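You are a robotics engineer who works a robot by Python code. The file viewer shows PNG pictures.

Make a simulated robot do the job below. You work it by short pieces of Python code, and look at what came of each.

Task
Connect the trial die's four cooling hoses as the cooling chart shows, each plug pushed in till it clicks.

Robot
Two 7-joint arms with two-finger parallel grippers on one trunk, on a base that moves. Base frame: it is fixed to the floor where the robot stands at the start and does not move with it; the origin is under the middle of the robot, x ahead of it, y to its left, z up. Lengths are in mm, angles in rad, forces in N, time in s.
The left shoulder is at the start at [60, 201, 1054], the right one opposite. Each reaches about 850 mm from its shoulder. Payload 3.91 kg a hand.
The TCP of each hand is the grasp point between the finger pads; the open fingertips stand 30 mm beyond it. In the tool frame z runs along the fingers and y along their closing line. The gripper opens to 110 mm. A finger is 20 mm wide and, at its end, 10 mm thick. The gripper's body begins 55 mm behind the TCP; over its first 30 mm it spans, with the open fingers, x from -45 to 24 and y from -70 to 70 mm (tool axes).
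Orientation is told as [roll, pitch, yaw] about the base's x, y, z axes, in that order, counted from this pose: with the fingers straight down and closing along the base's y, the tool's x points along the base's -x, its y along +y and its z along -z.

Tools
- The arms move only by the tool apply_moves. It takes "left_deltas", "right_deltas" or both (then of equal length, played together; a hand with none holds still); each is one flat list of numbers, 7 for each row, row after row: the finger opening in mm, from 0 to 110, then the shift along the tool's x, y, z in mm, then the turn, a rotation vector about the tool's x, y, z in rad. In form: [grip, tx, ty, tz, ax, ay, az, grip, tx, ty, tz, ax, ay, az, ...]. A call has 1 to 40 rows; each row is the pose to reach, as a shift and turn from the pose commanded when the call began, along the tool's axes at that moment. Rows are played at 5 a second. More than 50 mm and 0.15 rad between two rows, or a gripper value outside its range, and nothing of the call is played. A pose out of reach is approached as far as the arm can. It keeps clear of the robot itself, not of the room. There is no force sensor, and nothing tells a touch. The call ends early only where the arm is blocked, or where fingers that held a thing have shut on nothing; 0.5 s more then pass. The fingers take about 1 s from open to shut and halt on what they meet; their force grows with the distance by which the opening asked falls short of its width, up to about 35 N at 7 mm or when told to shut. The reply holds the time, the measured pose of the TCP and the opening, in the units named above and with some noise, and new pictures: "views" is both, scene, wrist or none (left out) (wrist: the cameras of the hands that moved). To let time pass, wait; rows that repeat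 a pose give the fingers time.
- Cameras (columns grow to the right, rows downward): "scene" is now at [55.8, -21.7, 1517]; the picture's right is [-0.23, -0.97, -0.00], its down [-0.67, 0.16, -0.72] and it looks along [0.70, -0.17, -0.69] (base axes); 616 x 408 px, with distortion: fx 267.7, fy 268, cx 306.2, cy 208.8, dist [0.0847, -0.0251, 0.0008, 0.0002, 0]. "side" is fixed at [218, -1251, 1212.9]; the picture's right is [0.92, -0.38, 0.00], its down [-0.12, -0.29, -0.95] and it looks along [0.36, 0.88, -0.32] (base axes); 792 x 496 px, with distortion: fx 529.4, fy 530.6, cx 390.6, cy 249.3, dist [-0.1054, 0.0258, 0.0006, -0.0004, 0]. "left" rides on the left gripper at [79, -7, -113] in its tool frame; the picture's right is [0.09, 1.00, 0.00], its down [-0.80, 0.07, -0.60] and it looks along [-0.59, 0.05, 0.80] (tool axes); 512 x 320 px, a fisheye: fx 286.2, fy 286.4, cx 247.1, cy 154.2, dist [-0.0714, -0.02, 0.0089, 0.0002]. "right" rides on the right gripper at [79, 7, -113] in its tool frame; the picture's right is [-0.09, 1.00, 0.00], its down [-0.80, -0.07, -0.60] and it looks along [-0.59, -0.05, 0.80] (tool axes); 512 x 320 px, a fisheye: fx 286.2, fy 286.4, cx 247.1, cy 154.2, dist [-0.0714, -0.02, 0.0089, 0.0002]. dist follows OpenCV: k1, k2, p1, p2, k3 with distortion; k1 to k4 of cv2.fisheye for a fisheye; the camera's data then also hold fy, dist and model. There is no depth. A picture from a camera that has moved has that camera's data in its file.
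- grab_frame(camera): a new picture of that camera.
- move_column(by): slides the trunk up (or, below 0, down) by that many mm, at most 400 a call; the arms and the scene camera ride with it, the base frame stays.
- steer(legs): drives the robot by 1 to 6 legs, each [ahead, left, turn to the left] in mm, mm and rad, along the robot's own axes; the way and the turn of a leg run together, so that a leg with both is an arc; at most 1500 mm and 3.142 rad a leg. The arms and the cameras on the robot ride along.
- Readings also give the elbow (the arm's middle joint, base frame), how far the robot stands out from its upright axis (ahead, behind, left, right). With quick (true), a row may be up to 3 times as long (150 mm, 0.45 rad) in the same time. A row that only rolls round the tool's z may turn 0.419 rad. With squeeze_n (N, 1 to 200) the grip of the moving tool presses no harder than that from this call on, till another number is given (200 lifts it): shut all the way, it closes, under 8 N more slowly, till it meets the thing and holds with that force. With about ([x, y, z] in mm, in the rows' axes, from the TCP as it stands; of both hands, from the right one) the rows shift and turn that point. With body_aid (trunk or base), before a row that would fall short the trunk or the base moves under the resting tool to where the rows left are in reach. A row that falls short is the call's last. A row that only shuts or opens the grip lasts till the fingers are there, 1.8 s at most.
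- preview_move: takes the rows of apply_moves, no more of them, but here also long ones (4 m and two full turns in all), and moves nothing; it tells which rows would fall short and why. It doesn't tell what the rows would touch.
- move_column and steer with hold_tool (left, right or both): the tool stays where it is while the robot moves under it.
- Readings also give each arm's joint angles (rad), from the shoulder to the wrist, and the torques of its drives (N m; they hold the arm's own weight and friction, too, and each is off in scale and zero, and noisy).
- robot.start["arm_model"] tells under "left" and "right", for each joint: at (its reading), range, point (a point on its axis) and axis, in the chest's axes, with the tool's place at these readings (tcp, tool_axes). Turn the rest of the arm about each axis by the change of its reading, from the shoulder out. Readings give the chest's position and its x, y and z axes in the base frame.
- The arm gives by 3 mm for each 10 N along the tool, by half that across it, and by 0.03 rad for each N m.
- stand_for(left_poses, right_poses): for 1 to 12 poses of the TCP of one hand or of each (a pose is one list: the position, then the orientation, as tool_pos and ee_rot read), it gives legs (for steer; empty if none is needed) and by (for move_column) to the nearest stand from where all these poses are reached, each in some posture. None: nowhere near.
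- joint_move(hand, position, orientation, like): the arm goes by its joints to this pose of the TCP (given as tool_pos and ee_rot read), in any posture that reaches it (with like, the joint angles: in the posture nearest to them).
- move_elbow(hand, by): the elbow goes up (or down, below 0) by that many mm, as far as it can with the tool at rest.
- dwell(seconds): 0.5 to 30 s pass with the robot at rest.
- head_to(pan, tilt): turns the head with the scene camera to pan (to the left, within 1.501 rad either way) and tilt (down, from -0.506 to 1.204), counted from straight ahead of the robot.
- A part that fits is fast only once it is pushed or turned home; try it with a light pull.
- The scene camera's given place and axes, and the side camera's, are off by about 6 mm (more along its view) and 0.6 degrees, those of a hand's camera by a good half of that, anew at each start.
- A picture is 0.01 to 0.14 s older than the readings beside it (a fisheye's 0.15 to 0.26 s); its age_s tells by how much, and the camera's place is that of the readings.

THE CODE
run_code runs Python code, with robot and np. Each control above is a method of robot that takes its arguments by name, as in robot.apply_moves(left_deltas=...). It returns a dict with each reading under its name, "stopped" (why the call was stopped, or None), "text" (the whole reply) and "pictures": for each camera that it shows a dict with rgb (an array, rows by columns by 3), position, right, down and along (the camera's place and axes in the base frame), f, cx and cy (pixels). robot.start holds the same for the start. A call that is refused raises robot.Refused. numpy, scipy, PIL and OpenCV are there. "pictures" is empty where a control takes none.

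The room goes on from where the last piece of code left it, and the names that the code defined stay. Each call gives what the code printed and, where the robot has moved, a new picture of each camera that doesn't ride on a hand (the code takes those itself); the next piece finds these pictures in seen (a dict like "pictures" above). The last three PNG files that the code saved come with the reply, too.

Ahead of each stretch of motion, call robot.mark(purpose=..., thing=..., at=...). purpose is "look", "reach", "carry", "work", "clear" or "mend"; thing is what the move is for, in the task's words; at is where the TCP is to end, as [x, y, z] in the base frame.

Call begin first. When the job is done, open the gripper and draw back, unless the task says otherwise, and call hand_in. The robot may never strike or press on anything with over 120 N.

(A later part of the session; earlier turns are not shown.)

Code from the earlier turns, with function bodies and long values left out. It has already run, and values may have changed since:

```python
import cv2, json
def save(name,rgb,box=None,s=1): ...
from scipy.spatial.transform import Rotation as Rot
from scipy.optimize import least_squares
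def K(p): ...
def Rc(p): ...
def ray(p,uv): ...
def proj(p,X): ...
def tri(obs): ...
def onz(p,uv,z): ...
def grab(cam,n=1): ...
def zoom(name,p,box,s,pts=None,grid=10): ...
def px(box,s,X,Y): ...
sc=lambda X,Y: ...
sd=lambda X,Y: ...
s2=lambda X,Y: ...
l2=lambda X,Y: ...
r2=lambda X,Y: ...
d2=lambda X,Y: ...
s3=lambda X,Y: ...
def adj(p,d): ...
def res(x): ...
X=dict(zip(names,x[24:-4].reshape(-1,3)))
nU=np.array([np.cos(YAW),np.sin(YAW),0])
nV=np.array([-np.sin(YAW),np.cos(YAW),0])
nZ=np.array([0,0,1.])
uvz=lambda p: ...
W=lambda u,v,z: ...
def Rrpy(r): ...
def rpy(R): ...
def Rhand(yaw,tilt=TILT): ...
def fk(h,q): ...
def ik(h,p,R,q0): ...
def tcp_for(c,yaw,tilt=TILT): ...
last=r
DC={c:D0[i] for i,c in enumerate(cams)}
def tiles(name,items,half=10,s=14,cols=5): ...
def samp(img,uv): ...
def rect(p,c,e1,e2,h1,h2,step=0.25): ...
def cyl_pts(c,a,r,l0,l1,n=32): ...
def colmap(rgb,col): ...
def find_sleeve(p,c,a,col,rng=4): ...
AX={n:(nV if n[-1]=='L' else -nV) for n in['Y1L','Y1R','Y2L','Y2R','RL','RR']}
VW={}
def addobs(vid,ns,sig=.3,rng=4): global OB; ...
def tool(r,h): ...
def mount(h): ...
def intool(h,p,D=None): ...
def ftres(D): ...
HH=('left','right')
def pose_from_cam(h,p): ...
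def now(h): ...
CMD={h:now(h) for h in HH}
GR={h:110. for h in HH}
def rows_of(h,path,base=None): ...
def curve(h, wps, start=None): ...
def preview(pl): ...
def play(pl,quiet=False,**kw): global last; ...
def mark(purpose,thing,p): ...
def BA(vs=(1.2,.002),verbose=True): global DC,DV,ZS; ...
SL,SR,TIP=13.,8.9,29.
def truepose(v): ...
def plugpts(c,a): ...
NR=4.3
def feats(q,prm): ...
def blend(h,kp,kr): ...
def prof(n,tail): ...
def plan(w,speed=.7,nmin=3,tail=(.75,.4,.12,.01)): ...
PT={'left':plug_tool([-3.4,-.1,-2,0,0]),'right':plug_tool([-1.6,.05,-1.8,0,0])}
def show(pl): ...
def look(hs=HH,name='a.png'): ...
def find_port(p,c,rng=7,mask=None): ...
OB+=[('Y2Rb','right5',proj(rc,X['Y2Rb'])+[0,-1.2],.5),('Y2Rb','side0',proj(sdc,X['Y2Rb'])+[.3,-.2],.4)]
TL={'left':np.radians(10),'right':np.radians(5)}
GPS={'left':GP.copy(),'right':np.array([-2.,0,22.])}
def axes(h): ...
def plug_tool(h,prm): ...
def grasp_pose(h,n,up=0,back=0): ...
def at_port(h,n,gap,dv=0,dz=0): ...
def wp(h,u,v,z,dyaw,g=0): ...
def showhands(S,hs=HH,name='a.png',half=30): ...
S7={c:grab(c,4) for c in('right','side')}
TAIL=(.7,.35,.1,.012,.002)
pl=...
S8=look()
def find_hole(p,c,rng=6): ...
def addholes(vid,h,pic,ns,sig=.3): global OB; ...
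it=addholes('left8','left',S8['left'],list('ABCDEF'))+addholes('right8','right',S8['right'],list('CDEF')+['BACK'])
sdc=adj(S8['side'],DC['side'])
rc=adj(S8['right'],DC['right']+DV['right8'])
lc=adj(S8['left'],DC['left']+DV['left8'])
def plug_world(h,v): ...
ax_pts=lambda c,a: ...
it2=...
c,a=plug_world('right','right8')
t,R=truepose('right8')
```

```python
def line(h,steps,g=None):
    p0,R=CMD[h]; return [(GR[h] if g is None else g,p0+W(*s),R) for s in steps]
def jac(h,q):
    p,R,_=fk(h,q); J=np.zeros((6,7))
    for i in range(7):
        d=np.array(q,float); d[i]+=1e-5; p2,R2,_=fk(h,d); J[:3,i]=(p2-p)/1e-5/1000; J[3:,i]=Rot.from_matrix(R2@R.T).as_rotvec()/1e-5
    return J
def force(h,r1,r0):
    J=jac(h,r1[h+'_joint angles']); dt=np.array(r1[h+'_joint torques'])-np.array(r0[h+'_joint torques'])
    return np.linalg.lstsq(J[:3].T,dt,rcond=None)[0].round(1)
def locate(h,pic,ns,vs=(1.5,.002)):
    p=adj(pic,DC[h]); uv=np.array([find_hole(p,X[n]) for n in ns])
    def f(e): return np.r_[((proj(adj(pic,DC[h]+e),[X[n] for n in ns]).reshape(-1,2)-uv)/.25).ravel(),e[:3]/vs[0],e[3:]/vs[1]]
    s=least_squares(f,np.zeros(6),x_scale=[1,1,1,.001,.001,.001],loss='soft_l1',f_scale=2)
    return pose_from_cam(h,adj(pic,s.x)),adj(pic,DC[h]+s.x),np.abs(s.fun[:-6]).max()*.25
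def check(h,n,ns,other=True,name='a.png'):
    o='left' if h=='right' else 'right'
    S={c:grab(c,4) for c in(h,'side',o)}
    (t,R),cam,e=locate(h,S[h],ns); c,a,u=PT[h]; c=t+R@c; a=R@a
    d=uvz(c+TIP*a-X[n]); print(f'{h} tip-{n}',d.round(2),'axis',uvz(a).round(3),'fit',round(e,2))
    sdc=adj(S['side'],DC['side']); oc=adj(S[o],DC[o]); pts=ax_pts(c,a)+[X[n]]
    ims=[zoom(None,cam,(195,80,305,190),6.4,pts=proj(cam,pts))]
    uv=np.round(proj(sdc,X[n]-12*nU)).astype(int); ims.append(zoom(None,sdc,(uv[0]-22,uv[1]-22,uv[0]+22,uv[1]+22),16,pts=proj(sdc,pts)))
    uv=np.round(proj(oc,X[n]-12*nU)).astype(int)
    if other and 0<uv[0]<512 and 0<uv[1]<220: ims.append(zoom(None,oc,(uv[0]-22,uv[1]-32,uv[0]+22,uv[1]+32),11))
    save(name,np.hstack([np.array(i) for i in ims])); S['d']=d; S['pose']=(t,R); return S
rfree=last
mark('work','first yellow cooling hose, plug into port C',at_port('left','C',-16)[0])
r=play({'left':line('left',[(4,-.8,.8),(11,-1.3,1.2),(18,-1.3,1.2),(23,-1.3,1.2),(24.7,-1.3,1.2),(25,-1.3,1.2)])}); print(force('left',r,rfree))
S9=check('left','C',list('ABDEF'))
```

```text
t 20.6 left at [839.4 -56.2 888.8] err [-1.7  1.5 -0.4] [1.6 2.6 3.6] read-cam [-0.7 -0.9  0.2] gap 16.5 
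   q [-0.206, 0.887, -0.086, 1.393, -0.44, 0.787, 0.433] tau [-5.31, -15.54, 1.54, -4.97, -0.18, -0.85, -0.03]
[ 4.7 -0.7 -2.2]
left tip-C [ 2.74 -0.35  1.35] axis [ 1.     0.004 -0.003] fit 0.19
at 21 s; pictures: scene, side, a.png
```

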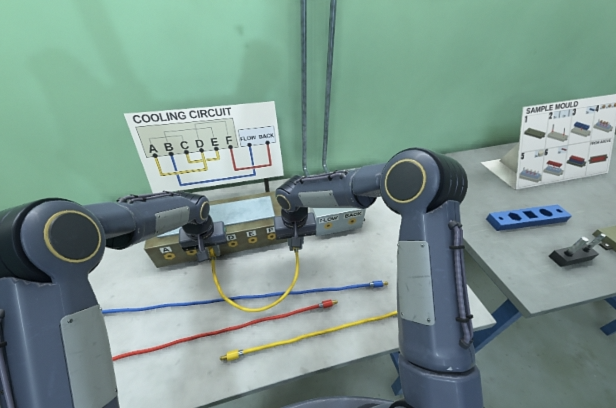

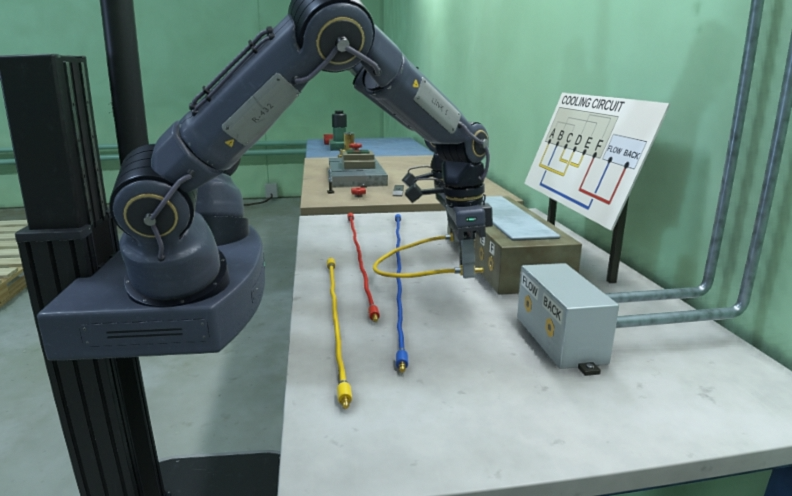

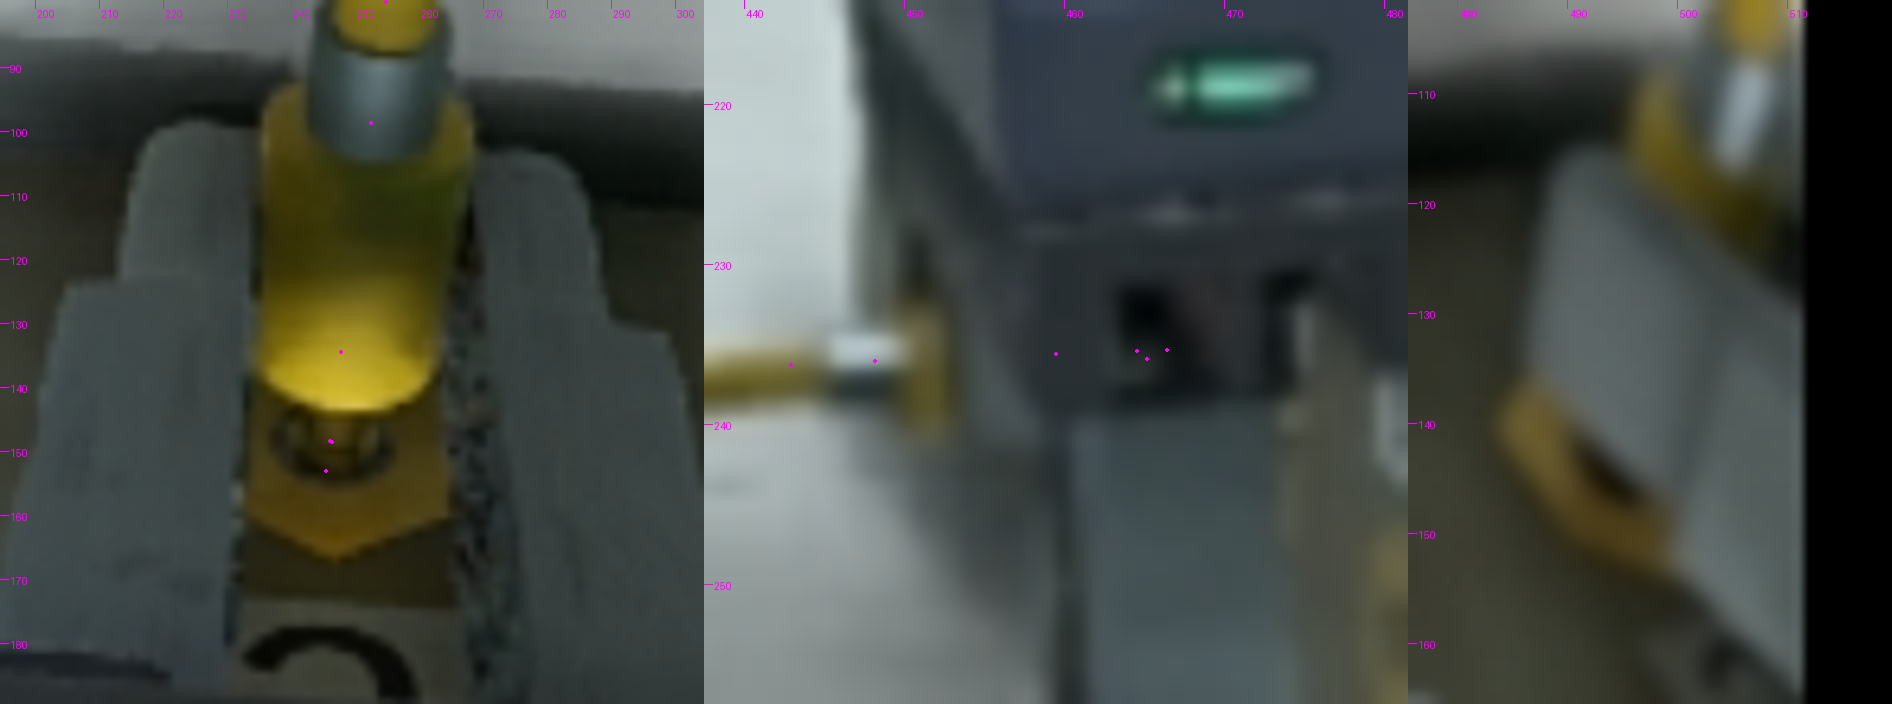

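```python
r=play({'left':line('left',[(3,0,-.3),(6.5,0,-.5),(9.5,0,-.5),(12,0,-.5),(13.3,0,-.5),(13.8,0,-.5),(14,0,-.5)])}); print(force('left',r,rfree))
S10=check('left','C',list('ABDEF'))
```

```text
t 22.2 left at [849.5 -55.2 889.9] err [-5.5  2.5  1.2] [ 3.9 14.7  2.8] read-cam [ 0.1 -1.  -1.9] gap 16.2 
   q [-0.192, 0.92, -0.075, 1.323, -0.428, 0.833, 0.407] tau [-6.71, -16.28, 1.36, -7.82, -0.49, -2.59, 0.14]
[13.  -2.5 -2.8]
left tip-C [14.99 -0.28  0.48] axis [ 1.     0.002 -0.015] fit 0.1
at 22 s; pictures: scene, side, a.png
```

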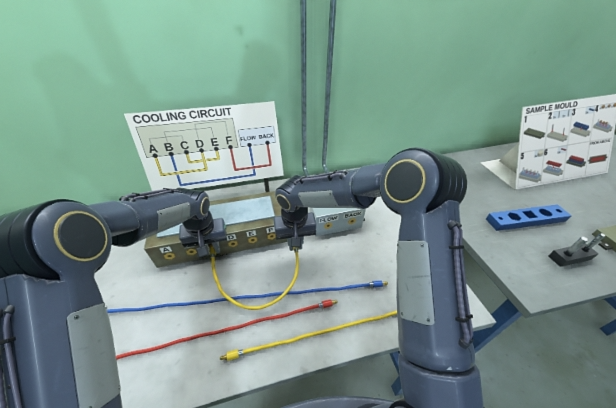

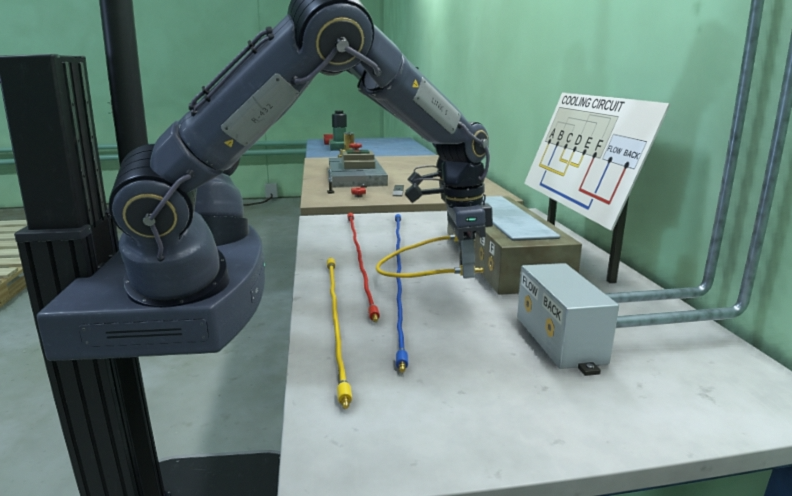

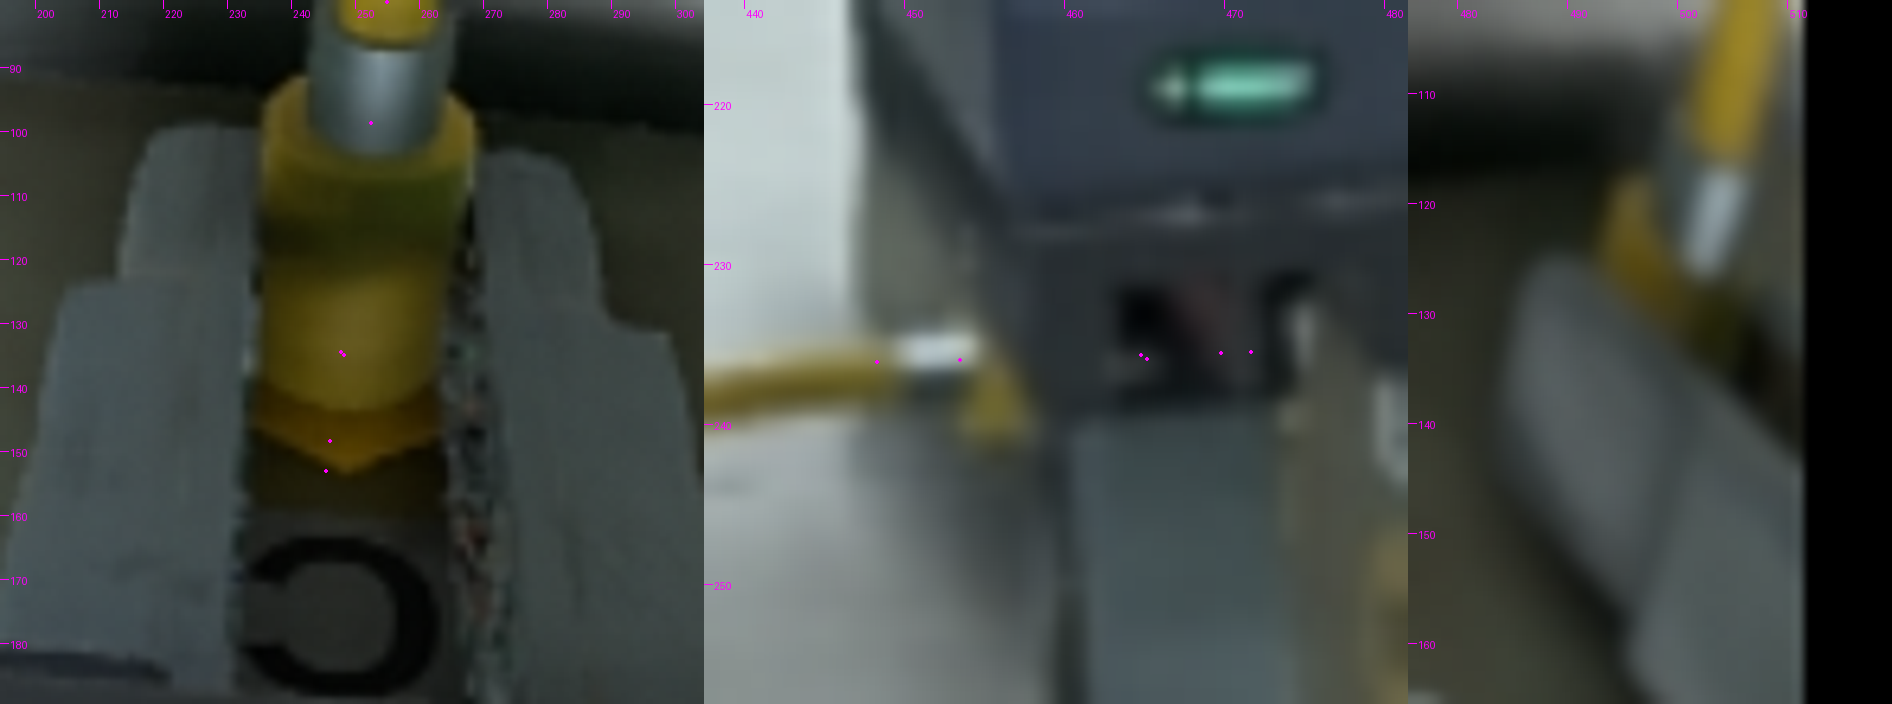

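```python
r=play({'left':line('left',[(2,0,0),(4,0,0),(4.8,0,0),(5,0,0)])}); print(force('left',r,rfree))
S11=check('left','C',list('ABDEF')); print(r['text'])
```

```text
t 23.1 left at [849.5 -56.1 888. ] err [-10.5   1.6  -0.8] [ 3.  25.   0.2] read-cam [ 0.5 -0.1  0.2] gap 16.6 
   q [-0.188, 0.929, -0.07, 1.304, -0.422, 0.853, 0.396] tau [-5.43, -18.27, 1.09, -10.72, -1.11, -4.56, 0.04]
[21.4 -1.2 -2.7]
left tip-C [15.2  -0.31  0.32] axis [ 1.    -0.001 -0.025] fit 0.08
t: 23.1
left_tool_pos: [806.7, -273.8, 888.2]
left_ee_rot: [0.005, -0.149, -0.263]
left_finger_gap: 16.6
left_joint angles: [-0.188, 0.929, -0.07, 1.304, -0.422, 0.853, 0.396]
left_joint torques: [-5.43, -18.27, 1.09, -10.72, -1.11, -4.56, 0.04]
left_elbow: [565.1, -113.9, 1263.0]
right_tool_pos: [690.4, -494.0, 900.3]
right_ee_rot: [0.0, -0.086, -0.348]
right_finger_gap: 16.3
right_joint angles: [-0.093, 0.852, 0.202, 1.471, -0.661, 0.939, 0.723]
right_joint torques: [-5.81, -14.51, 3.32, -5.0, -0.15, -0.2, 0.07]
right_elbow: [426.5, -575.6, 1272.1]
left joints allow a turn about the tool's z of: [3.665, -3.316]
trunk travel left (down, up): [-499.0, 91.0]
robot x, y, heading: [188.4, -246.5, -0.26]
stands out: [638.0, 287.0, 287.0, 328.0]
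chest position: [190.0, -246.0, 1055.2]
chest axes: [[0.965, -0.2623, -0.0002], [0.2623, 0.965, 0.0], [0.0002, -0.0001, 1.0]]
head pan, tilt: [-0.237, 0.766]
at 23 s; pictures: scene, side, a.png
```

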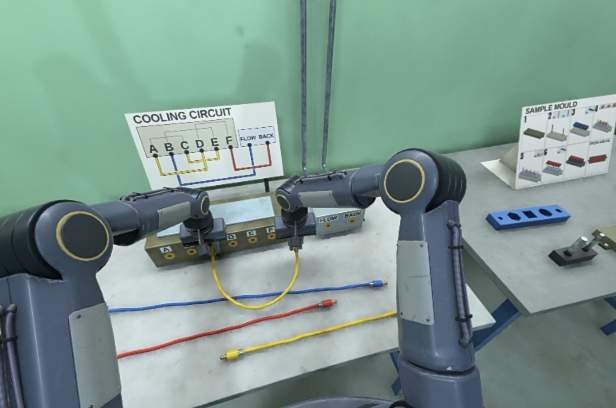

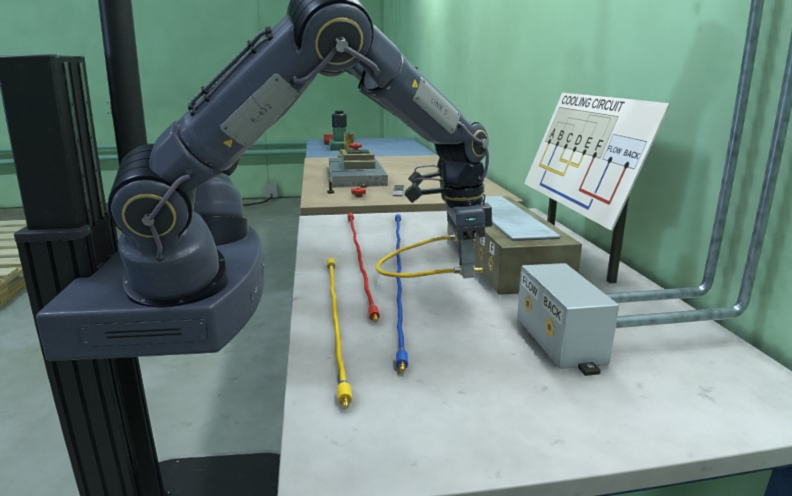

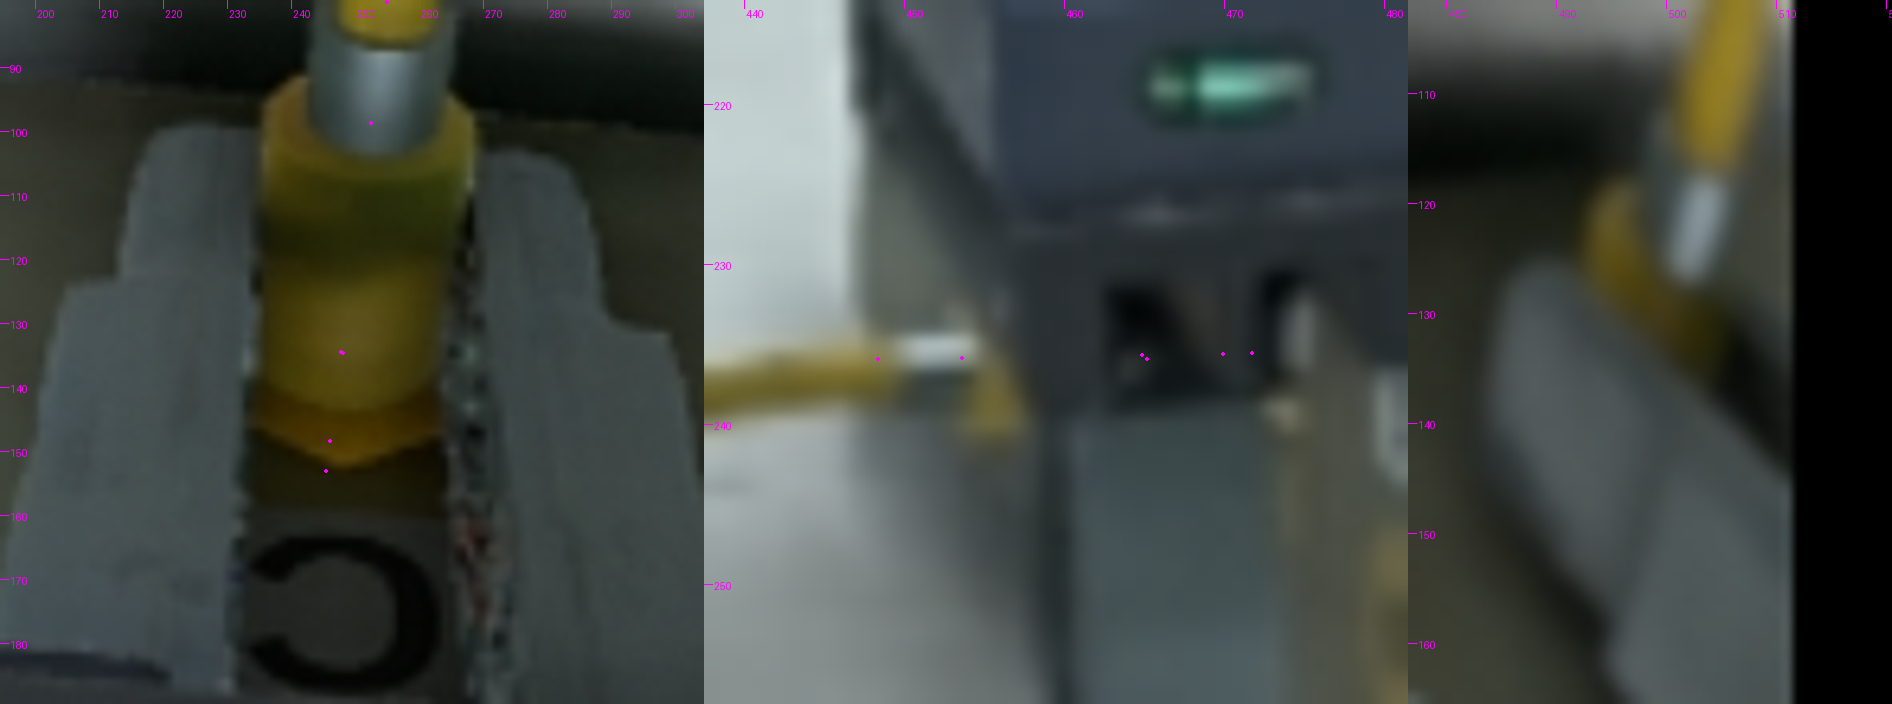

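```python
r=play({'left':line('left',[(-5,0,0),(-10,0,0),(-13.5,0,0),(-14.8,0,0),(-15,0,0)])}); print(force('left',r,rfree))
S12=check('left','C',list('ABDEF'))
```

```text
t 24.2 left at [848.5 -54.9 888.7] err [ 3.5  2.8 -0. ] [ -1.  -11.    1.7] read-cam [-0.8 -0.6 -1.6] gap 16.4 
   q [-0.199, 0.899, -0.084, 1.367, -0.438, 0.784, 0.422] tau [-7.02, -15.35, 1.68, -0.52, 0.6, 1.28, 0.05]
[-9.5 -0.9  2.4]
left tip-C [14.93 -0.37  0.71] axis [ 1.    -0.     0.011] fit 0.13
at 24 s; pictures: scene, side, a.png
```

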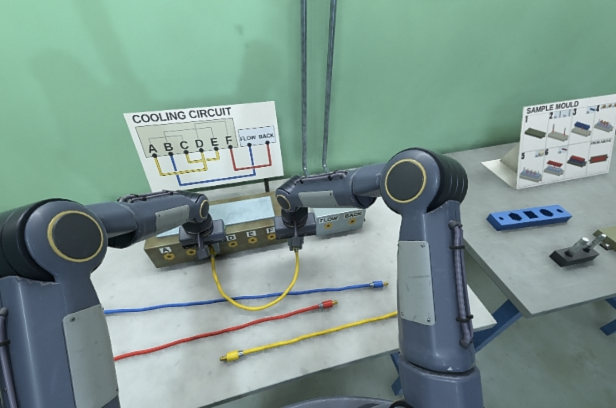

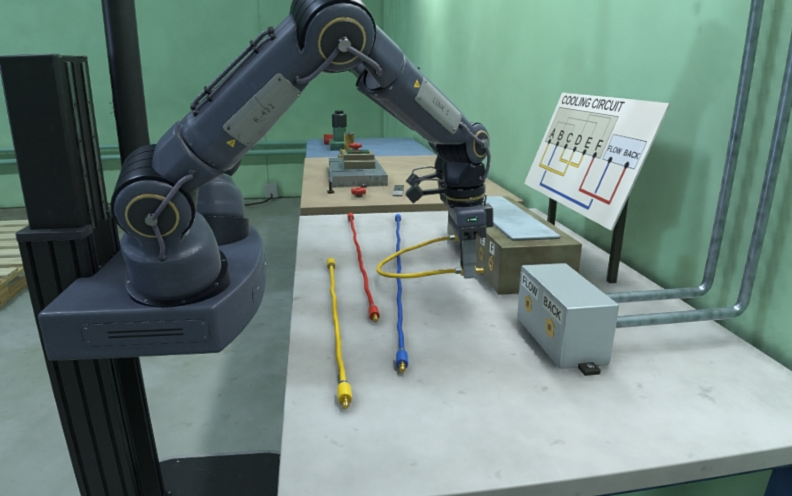

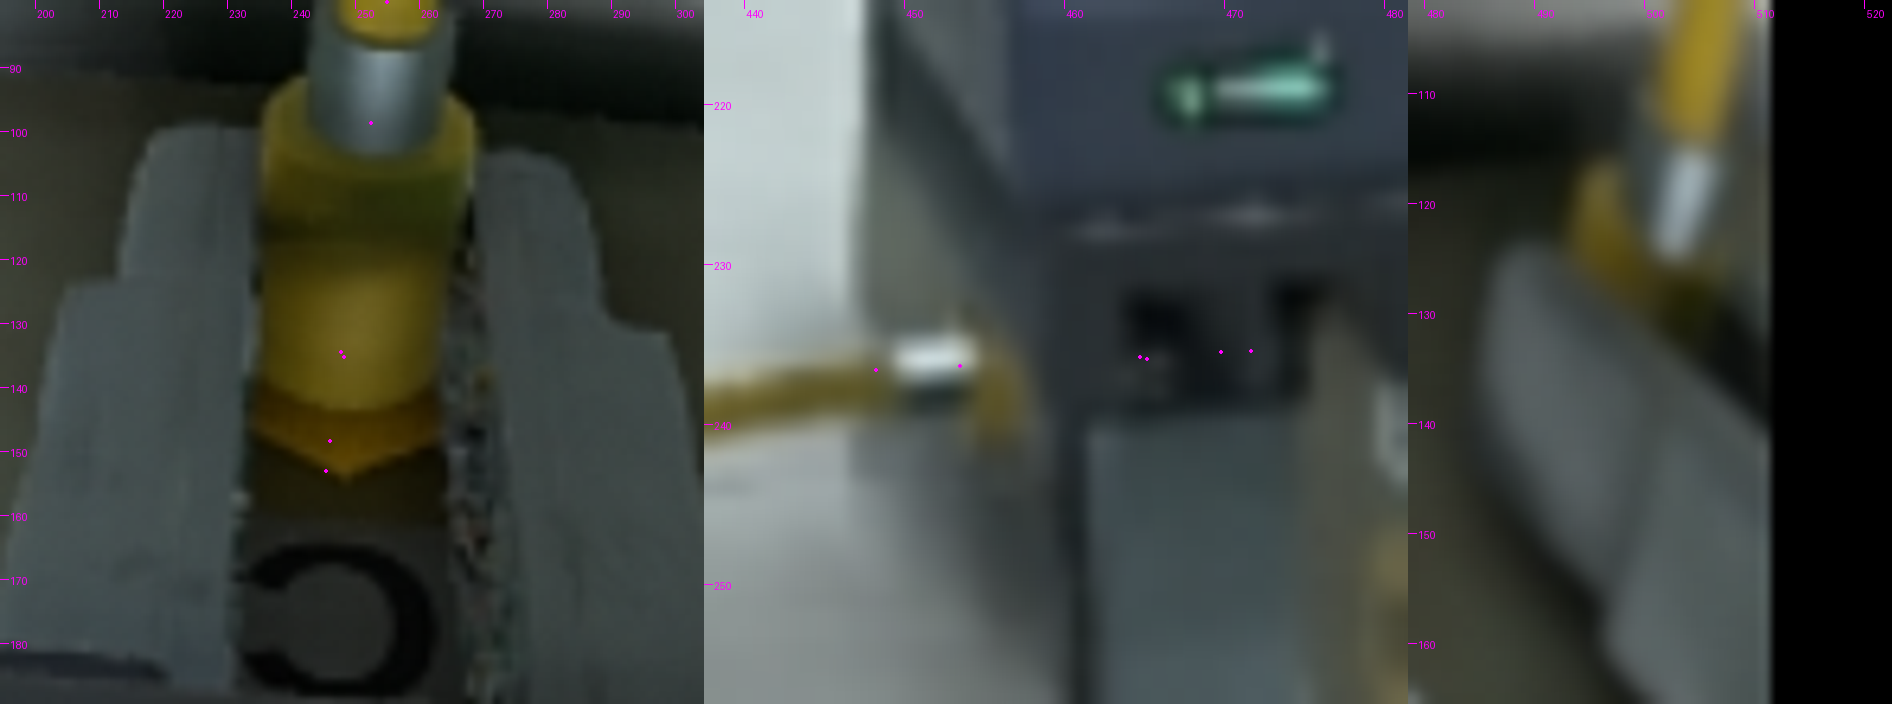

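```python
def release(h,thing):
    mark('clear',thing,CMD[h][0]); return play({h:[(36,*CMD[h])]})
r=release('left','first yellow cooling hose, plug in port C')
TL['left']=np.radians(5); GPS['left']=np.array([-2.5,0,22.]); PT['left']=plug_tool('left',[0]*5)
for h in HH: blend(h,.4,.3)
u,v,z=uvz(CMD['left'][0])
PT['right']=plug_tool('right',[-1.0,0,-1.6,0,0])
pl=plan({'left':[wp('left',u-12,v+2,z+32,2,36),wp('left',800,70,945,36,36),(*grasp_pose('left','BL',45,10),36)],
         'right':[wp('right',796,-290,900,-4.5),(*at_port('right','E',14),0)]},speed=.7,tail=TAIL)
# the right hand starts once the left is on its way
n=len(pl['left']); f,_=curve('right',[(*at_port('right','E',14),0)]); pl['right']=[f(t) for t in np.r_[0,0,prof(n-2,TAIL)]]
show(pl); preview(pl)
```

```text
t 25.2 left at [845.6 -56.6 888.1] err [ 0.5  1.1 -0.6] [-0.2 -1.1  3.8] read-cam [-1.   0.  -2.1] gap 35.5 
   q [-0.202, 0.899, -0.086, 1.374, -0.438, 0.789, 0.424] tau [-5.26, -16.27, 1.52, -4.31, 0.02, -0.04, 0.0]
l [840. -57. 905.] 1 g36  r [ 796. -300.  900.] -5 g0  ends 245
l [831. -54. 923.] 3 g36  r [ 796. -300.  900.] -5 g0  ends 247
l [823. -40. 931.] 8 g36  r [ 796. -296.  899.] -5 g0  ends 255
l [817. -17. 938.] 14 g36  r [ 798. -287.  898.] -5 g0  ends 268
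l [811.  12. 942.] 21 g36  r [ 800. -276.  897.] -4 g0  ends 283
l [806.  42. 944.] 29 g36  r [ 802. -265.  896.] -4 g0  ends 300
l [800.  69. 945.] 36 g36  r [ 804. -254.  895.] -3 g0  ends 314
l [794.  92. 944.] 42 g36  r [ 806. -244.  894.] -3 g0  ends 325
l [788. 115. 941.] 48 g36  r [ 808. -233.  893.] -2 g0  ends 335
l [782. 138. 936.] 55 g36  r [ 810. -222.  892.] -2 g0  ends 346
l [775. 161. 929.] 61 g36  r [ 811. -211.  890.] -1 g0  ends 356
l [769. 184. 921.] 68 g36  r [ 813. -200.  889.] -1 g0  ends 367
l [763. 207. 910.] 74 g36  r [ 815. -189.  888.] -1 g0  ends 378
l [759. 223. 902.] 79 g36  r [ 817. -182.  887.] -0 g0  ends 386
l [757. 231. 897.] 81 g36  r [ 817. -178.  887.] -0 g0  ends 390
l [756. 233. 896.] 81 g36  r [ 818. -177.  887.] -0 g0  ends 392
l [756. 233. 896.] 81 g36  r [ 818. -176.  887.] -0 g0  ends 392
l [756. 233. 896.] 81 g36  r [ 818. -176.  887.] 0 g0  ends 392
18 rows: every row is in reach
at 25 s; pictures: scene, side
```

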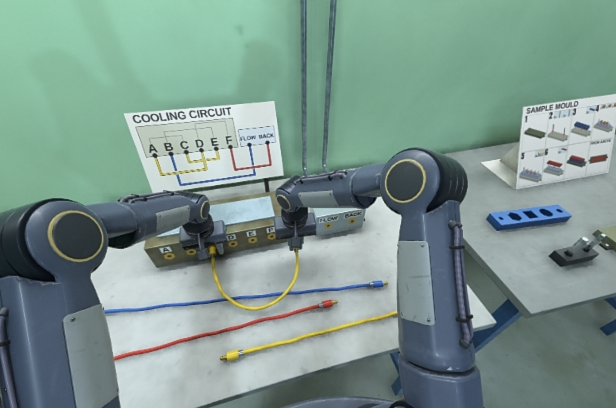

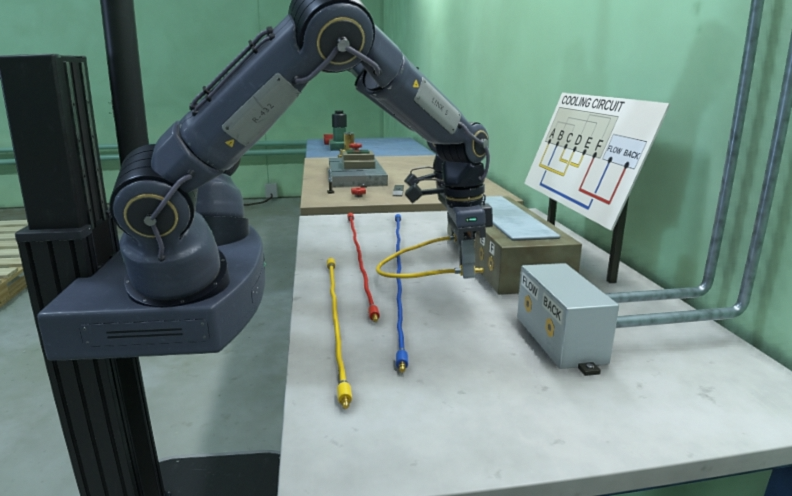

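```python
mark('carry','first yellow cooling hose, plug to port E',pl['right'][-1][1])
r=play(pl); rfree=last
S13=check('right','E',list('ABDF'))
def showplug(h,pic,n,name):
    cam=adj(pic,DC[h]); uv=find_sleeve(cam,X[n],AX[n],n[0],10); c=onz(cam,uv,ZS[0]); a=AX[n]
    print(n,'seen',uvz(c).round(1),'diff',uvz(c-X[n]).round(1))
    im,A,B=rect(cam,c,a,np.cross(a,nZ),60,20,.1); im=np.clip(im,0,255); im[::50,::50]=[255,0,255]; im[200,::5]=[255,0,255]; im[110,::5]=[255,0,255]; im[290,::5]=[255,0,255]
    if name: save(name,im)
    return c,im
cBL,_=showplug('left',S13['left'],'BL','b.png')
zoom('c.png',S13['right'],(0,0,512,220),3,grid=20)
```

```text
t 29.6 left at [754.6 235.6 894.6] err [-1.2  2.4 -1. ] [0.8 2.9 0. ] read-cam [-0.6 -1.4  0.4] gap 35.5 
   q [0.11, 0.686, -0.422, 1.445, -0.169, 0.866, 1.1] tau [-4.68, -14.99, -0.15, -3.98, -0.01, 0.0, 0.07]
t 29.6 right at [ 819.1 -176.6  886.2] err [ 1.5 -0.2 -0.6] [-3.7  1.1 -4.3] read-cam [-0.2  1.5  0.2] gap 16.3 
   q [-0.302, 1.086, 0.213, 1.192, -0.646, 1.038, 0.773] tau [-6.35, -17.36, 3.38, -4.96, -0.07, -0.24, 0.15]
right tip-E [-13.8    0.74  -0.22] axis [ 1.    -0.004 -0.001] fit 0.11
BL seen [757.4 250.3 828.9] diff [-0.5  2.8  0. ]
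at 30 s; pictures: scene, side, a.png, b.png, c.png
```

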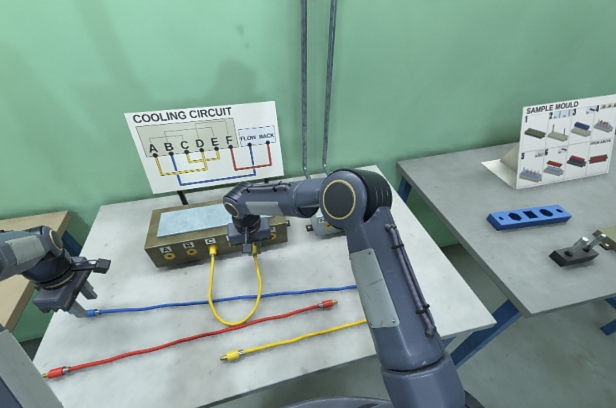

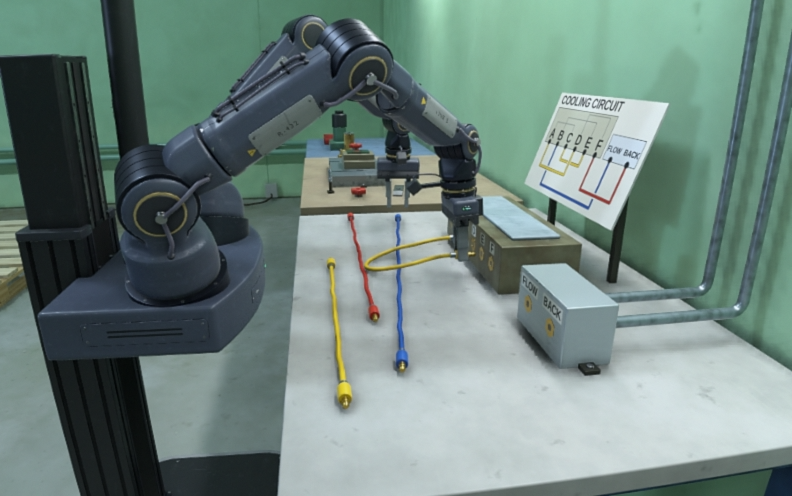

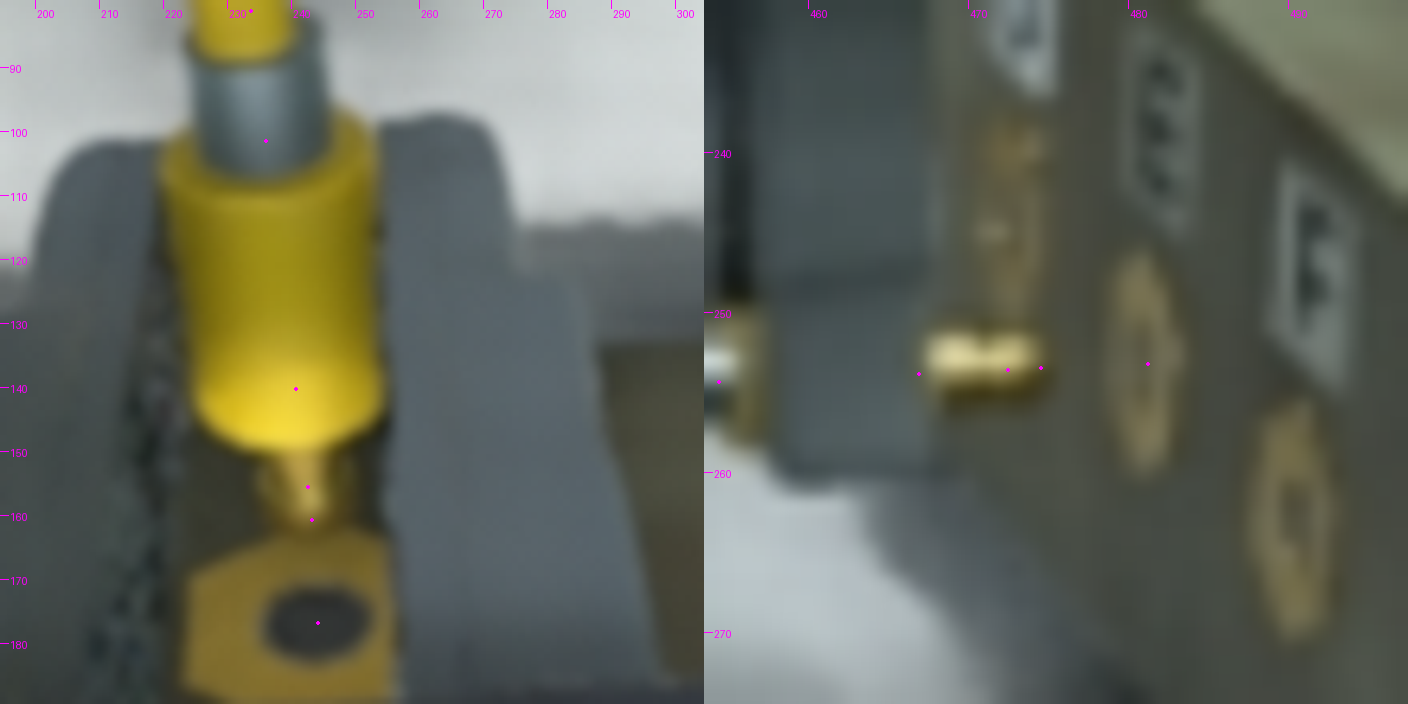

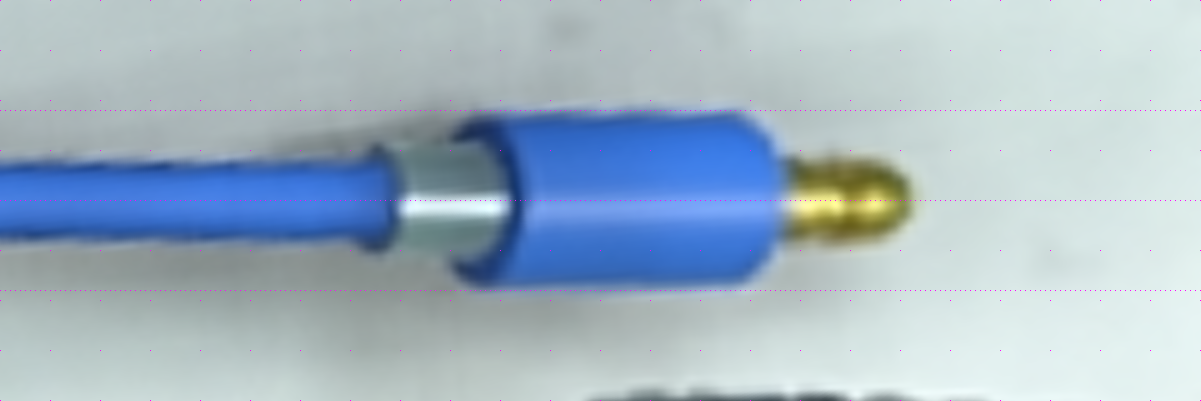

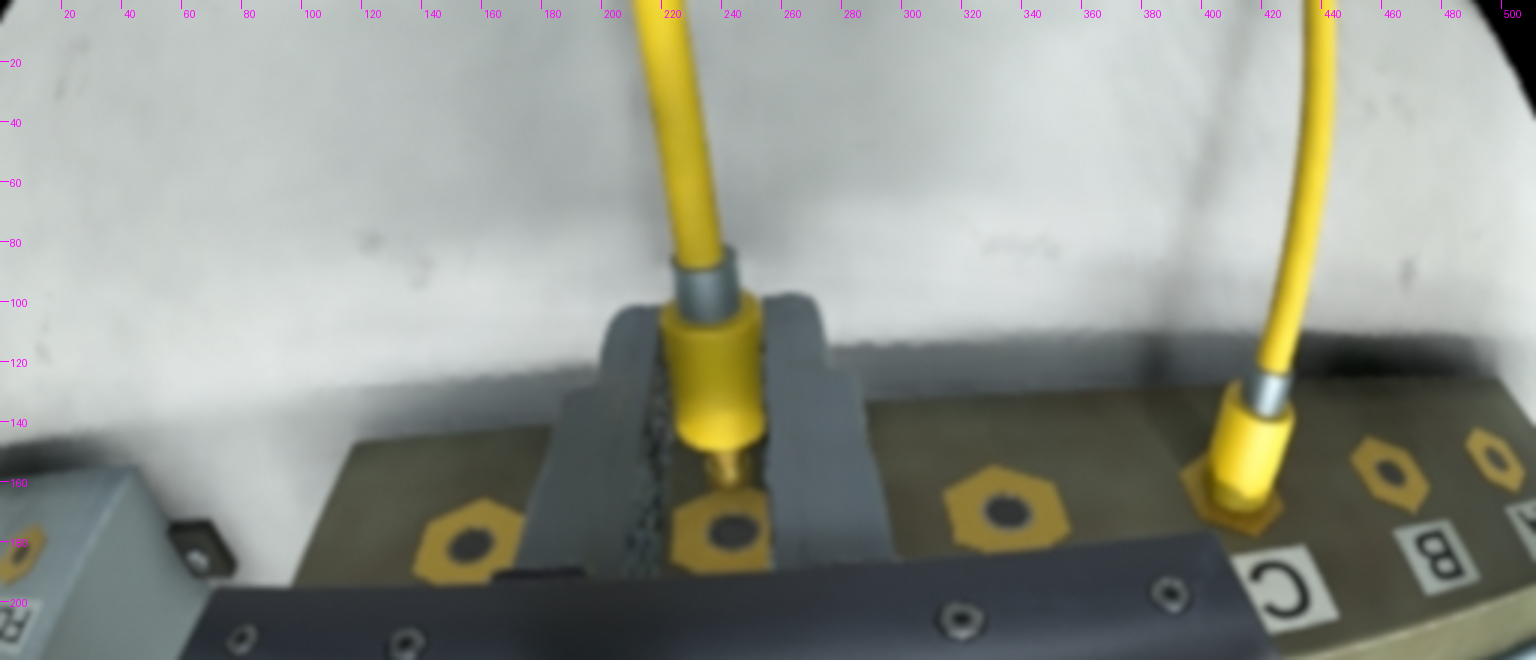

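```python
def insert(h,n,d,thing,over=9.5,dz0=0.):
    gap=-d[0]; dv=-d[1]; dz=-d[2]+dz0; tot=gap+15.2+over
    us=[gap*.25,gap*.7,gap+1,gap+5.5,gap+10,gap+14.5,gap+18.5,tot-2.5,tot-.5,tot]
    k=[.6]+[1]*9
    mark('work',thing,at_port(h,n,-15)[0])
    r=play({h:line(h,[(u,dv*a,dz*a) for u,a in zip(us,k)])}); print('force',force(h,r,rfree)); return r
def pull(h,by=14):
    r=play({h:line(h,[(-by*a,0,0) for a in(.35,.72,.95,1)])}); print('force',force(h,r,rfree)); return r
insert('right','E',S13['d'],'first yellow cooling hose, plug into port E')
S14=check('right','E',list('ABDF'))
```

```text
t 31.7 right at [ 848.  -177.2  886. ] err [-8.1 -0.  -1.1] [-5.6 18.2 -1.1] read-cam [ 1.   0.4 -0.3] gap 16.3 
   q [-0.29, 1.171, 0.22, 1.0, -0.623, 1.134, 0.682] tau [-4.93, -19.32, 1.74, -11.27, -1.95, -3.59, 0.01]
force [20.4  3.8 -3.5]
right tip-E [15.83  0.16 -0.11] axis [ 1.    -0.002 -0.018] fit 5.18
at 32 s; pictures: scene, side, a.png
```

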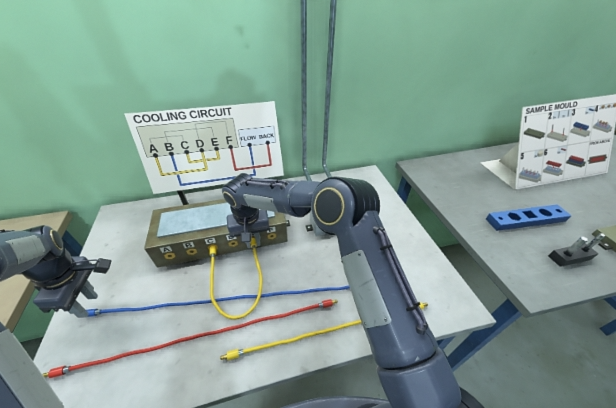

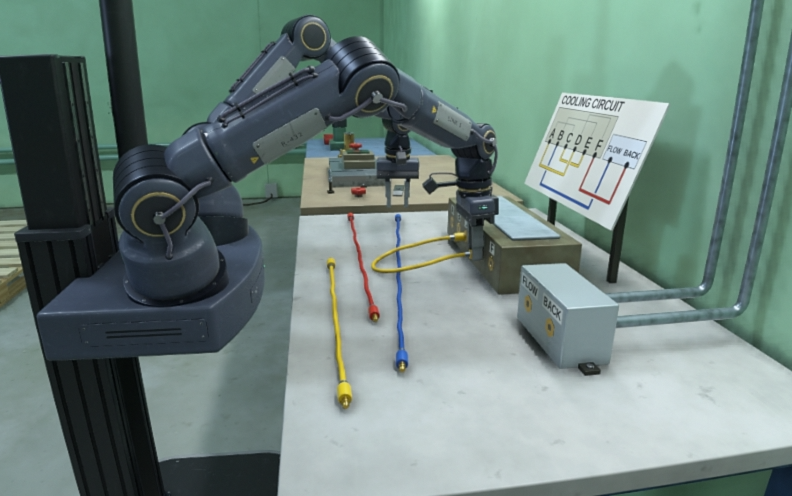

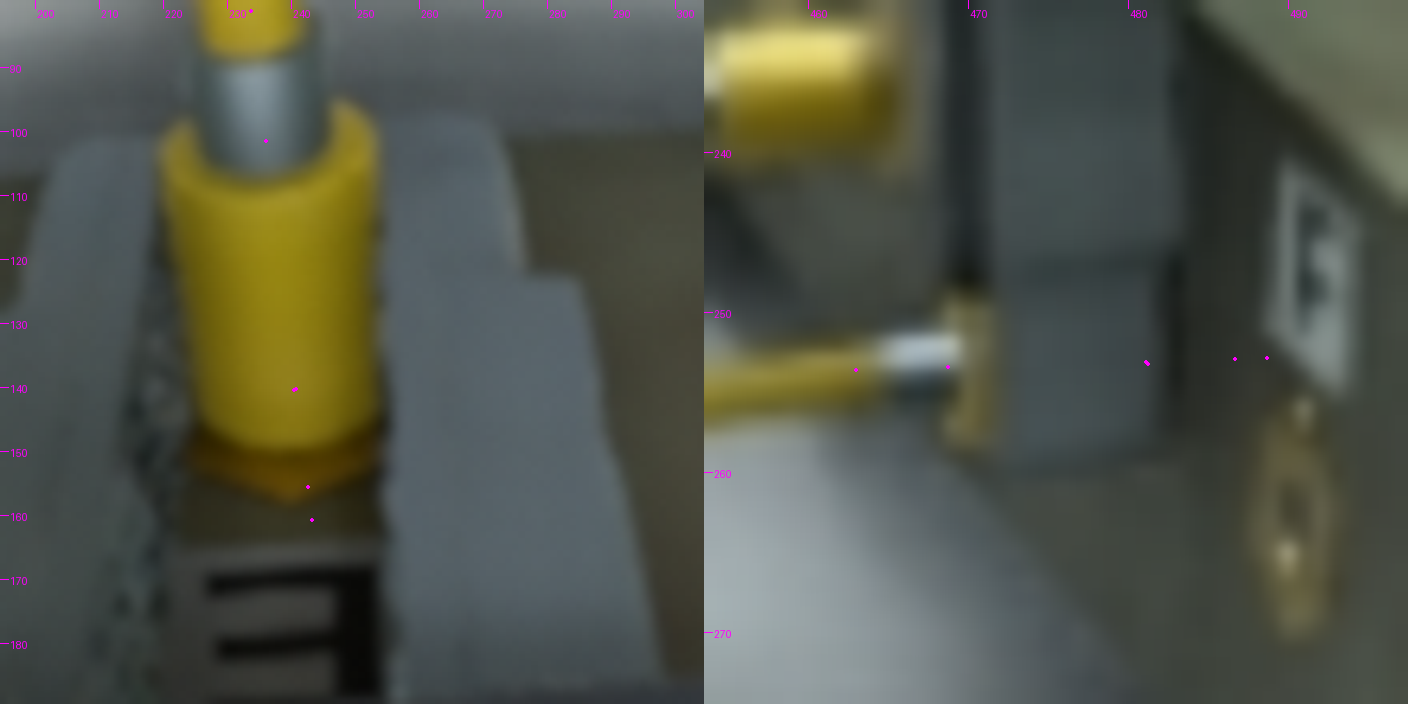

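```python
pull('right',13.5)
S15=check('right','E',list('BDF'))
```

```text
t 32.6 right at [ 848.6 -177.5  886.8] err [ 5.9 -0.3 -0.2] [  0.6 -12.3  -2.3] read-cam [-0.9  1.7 -1.2] gap 16.3 
   q [-0.293, 1.141, 0.211, 1.063, -0.637, 1.08, 0.71] tau [-7.62, -16.86, 3.66, -1.97, 0.8, 1.56, 0.2]
force [-10.5  -2.2   2.7]
right tip-E [15.68 -0.06  0.34] axis [ 1.    -0.001  0.012] fit 0.04
at 33 s; pictures: scene, side, a.png
```

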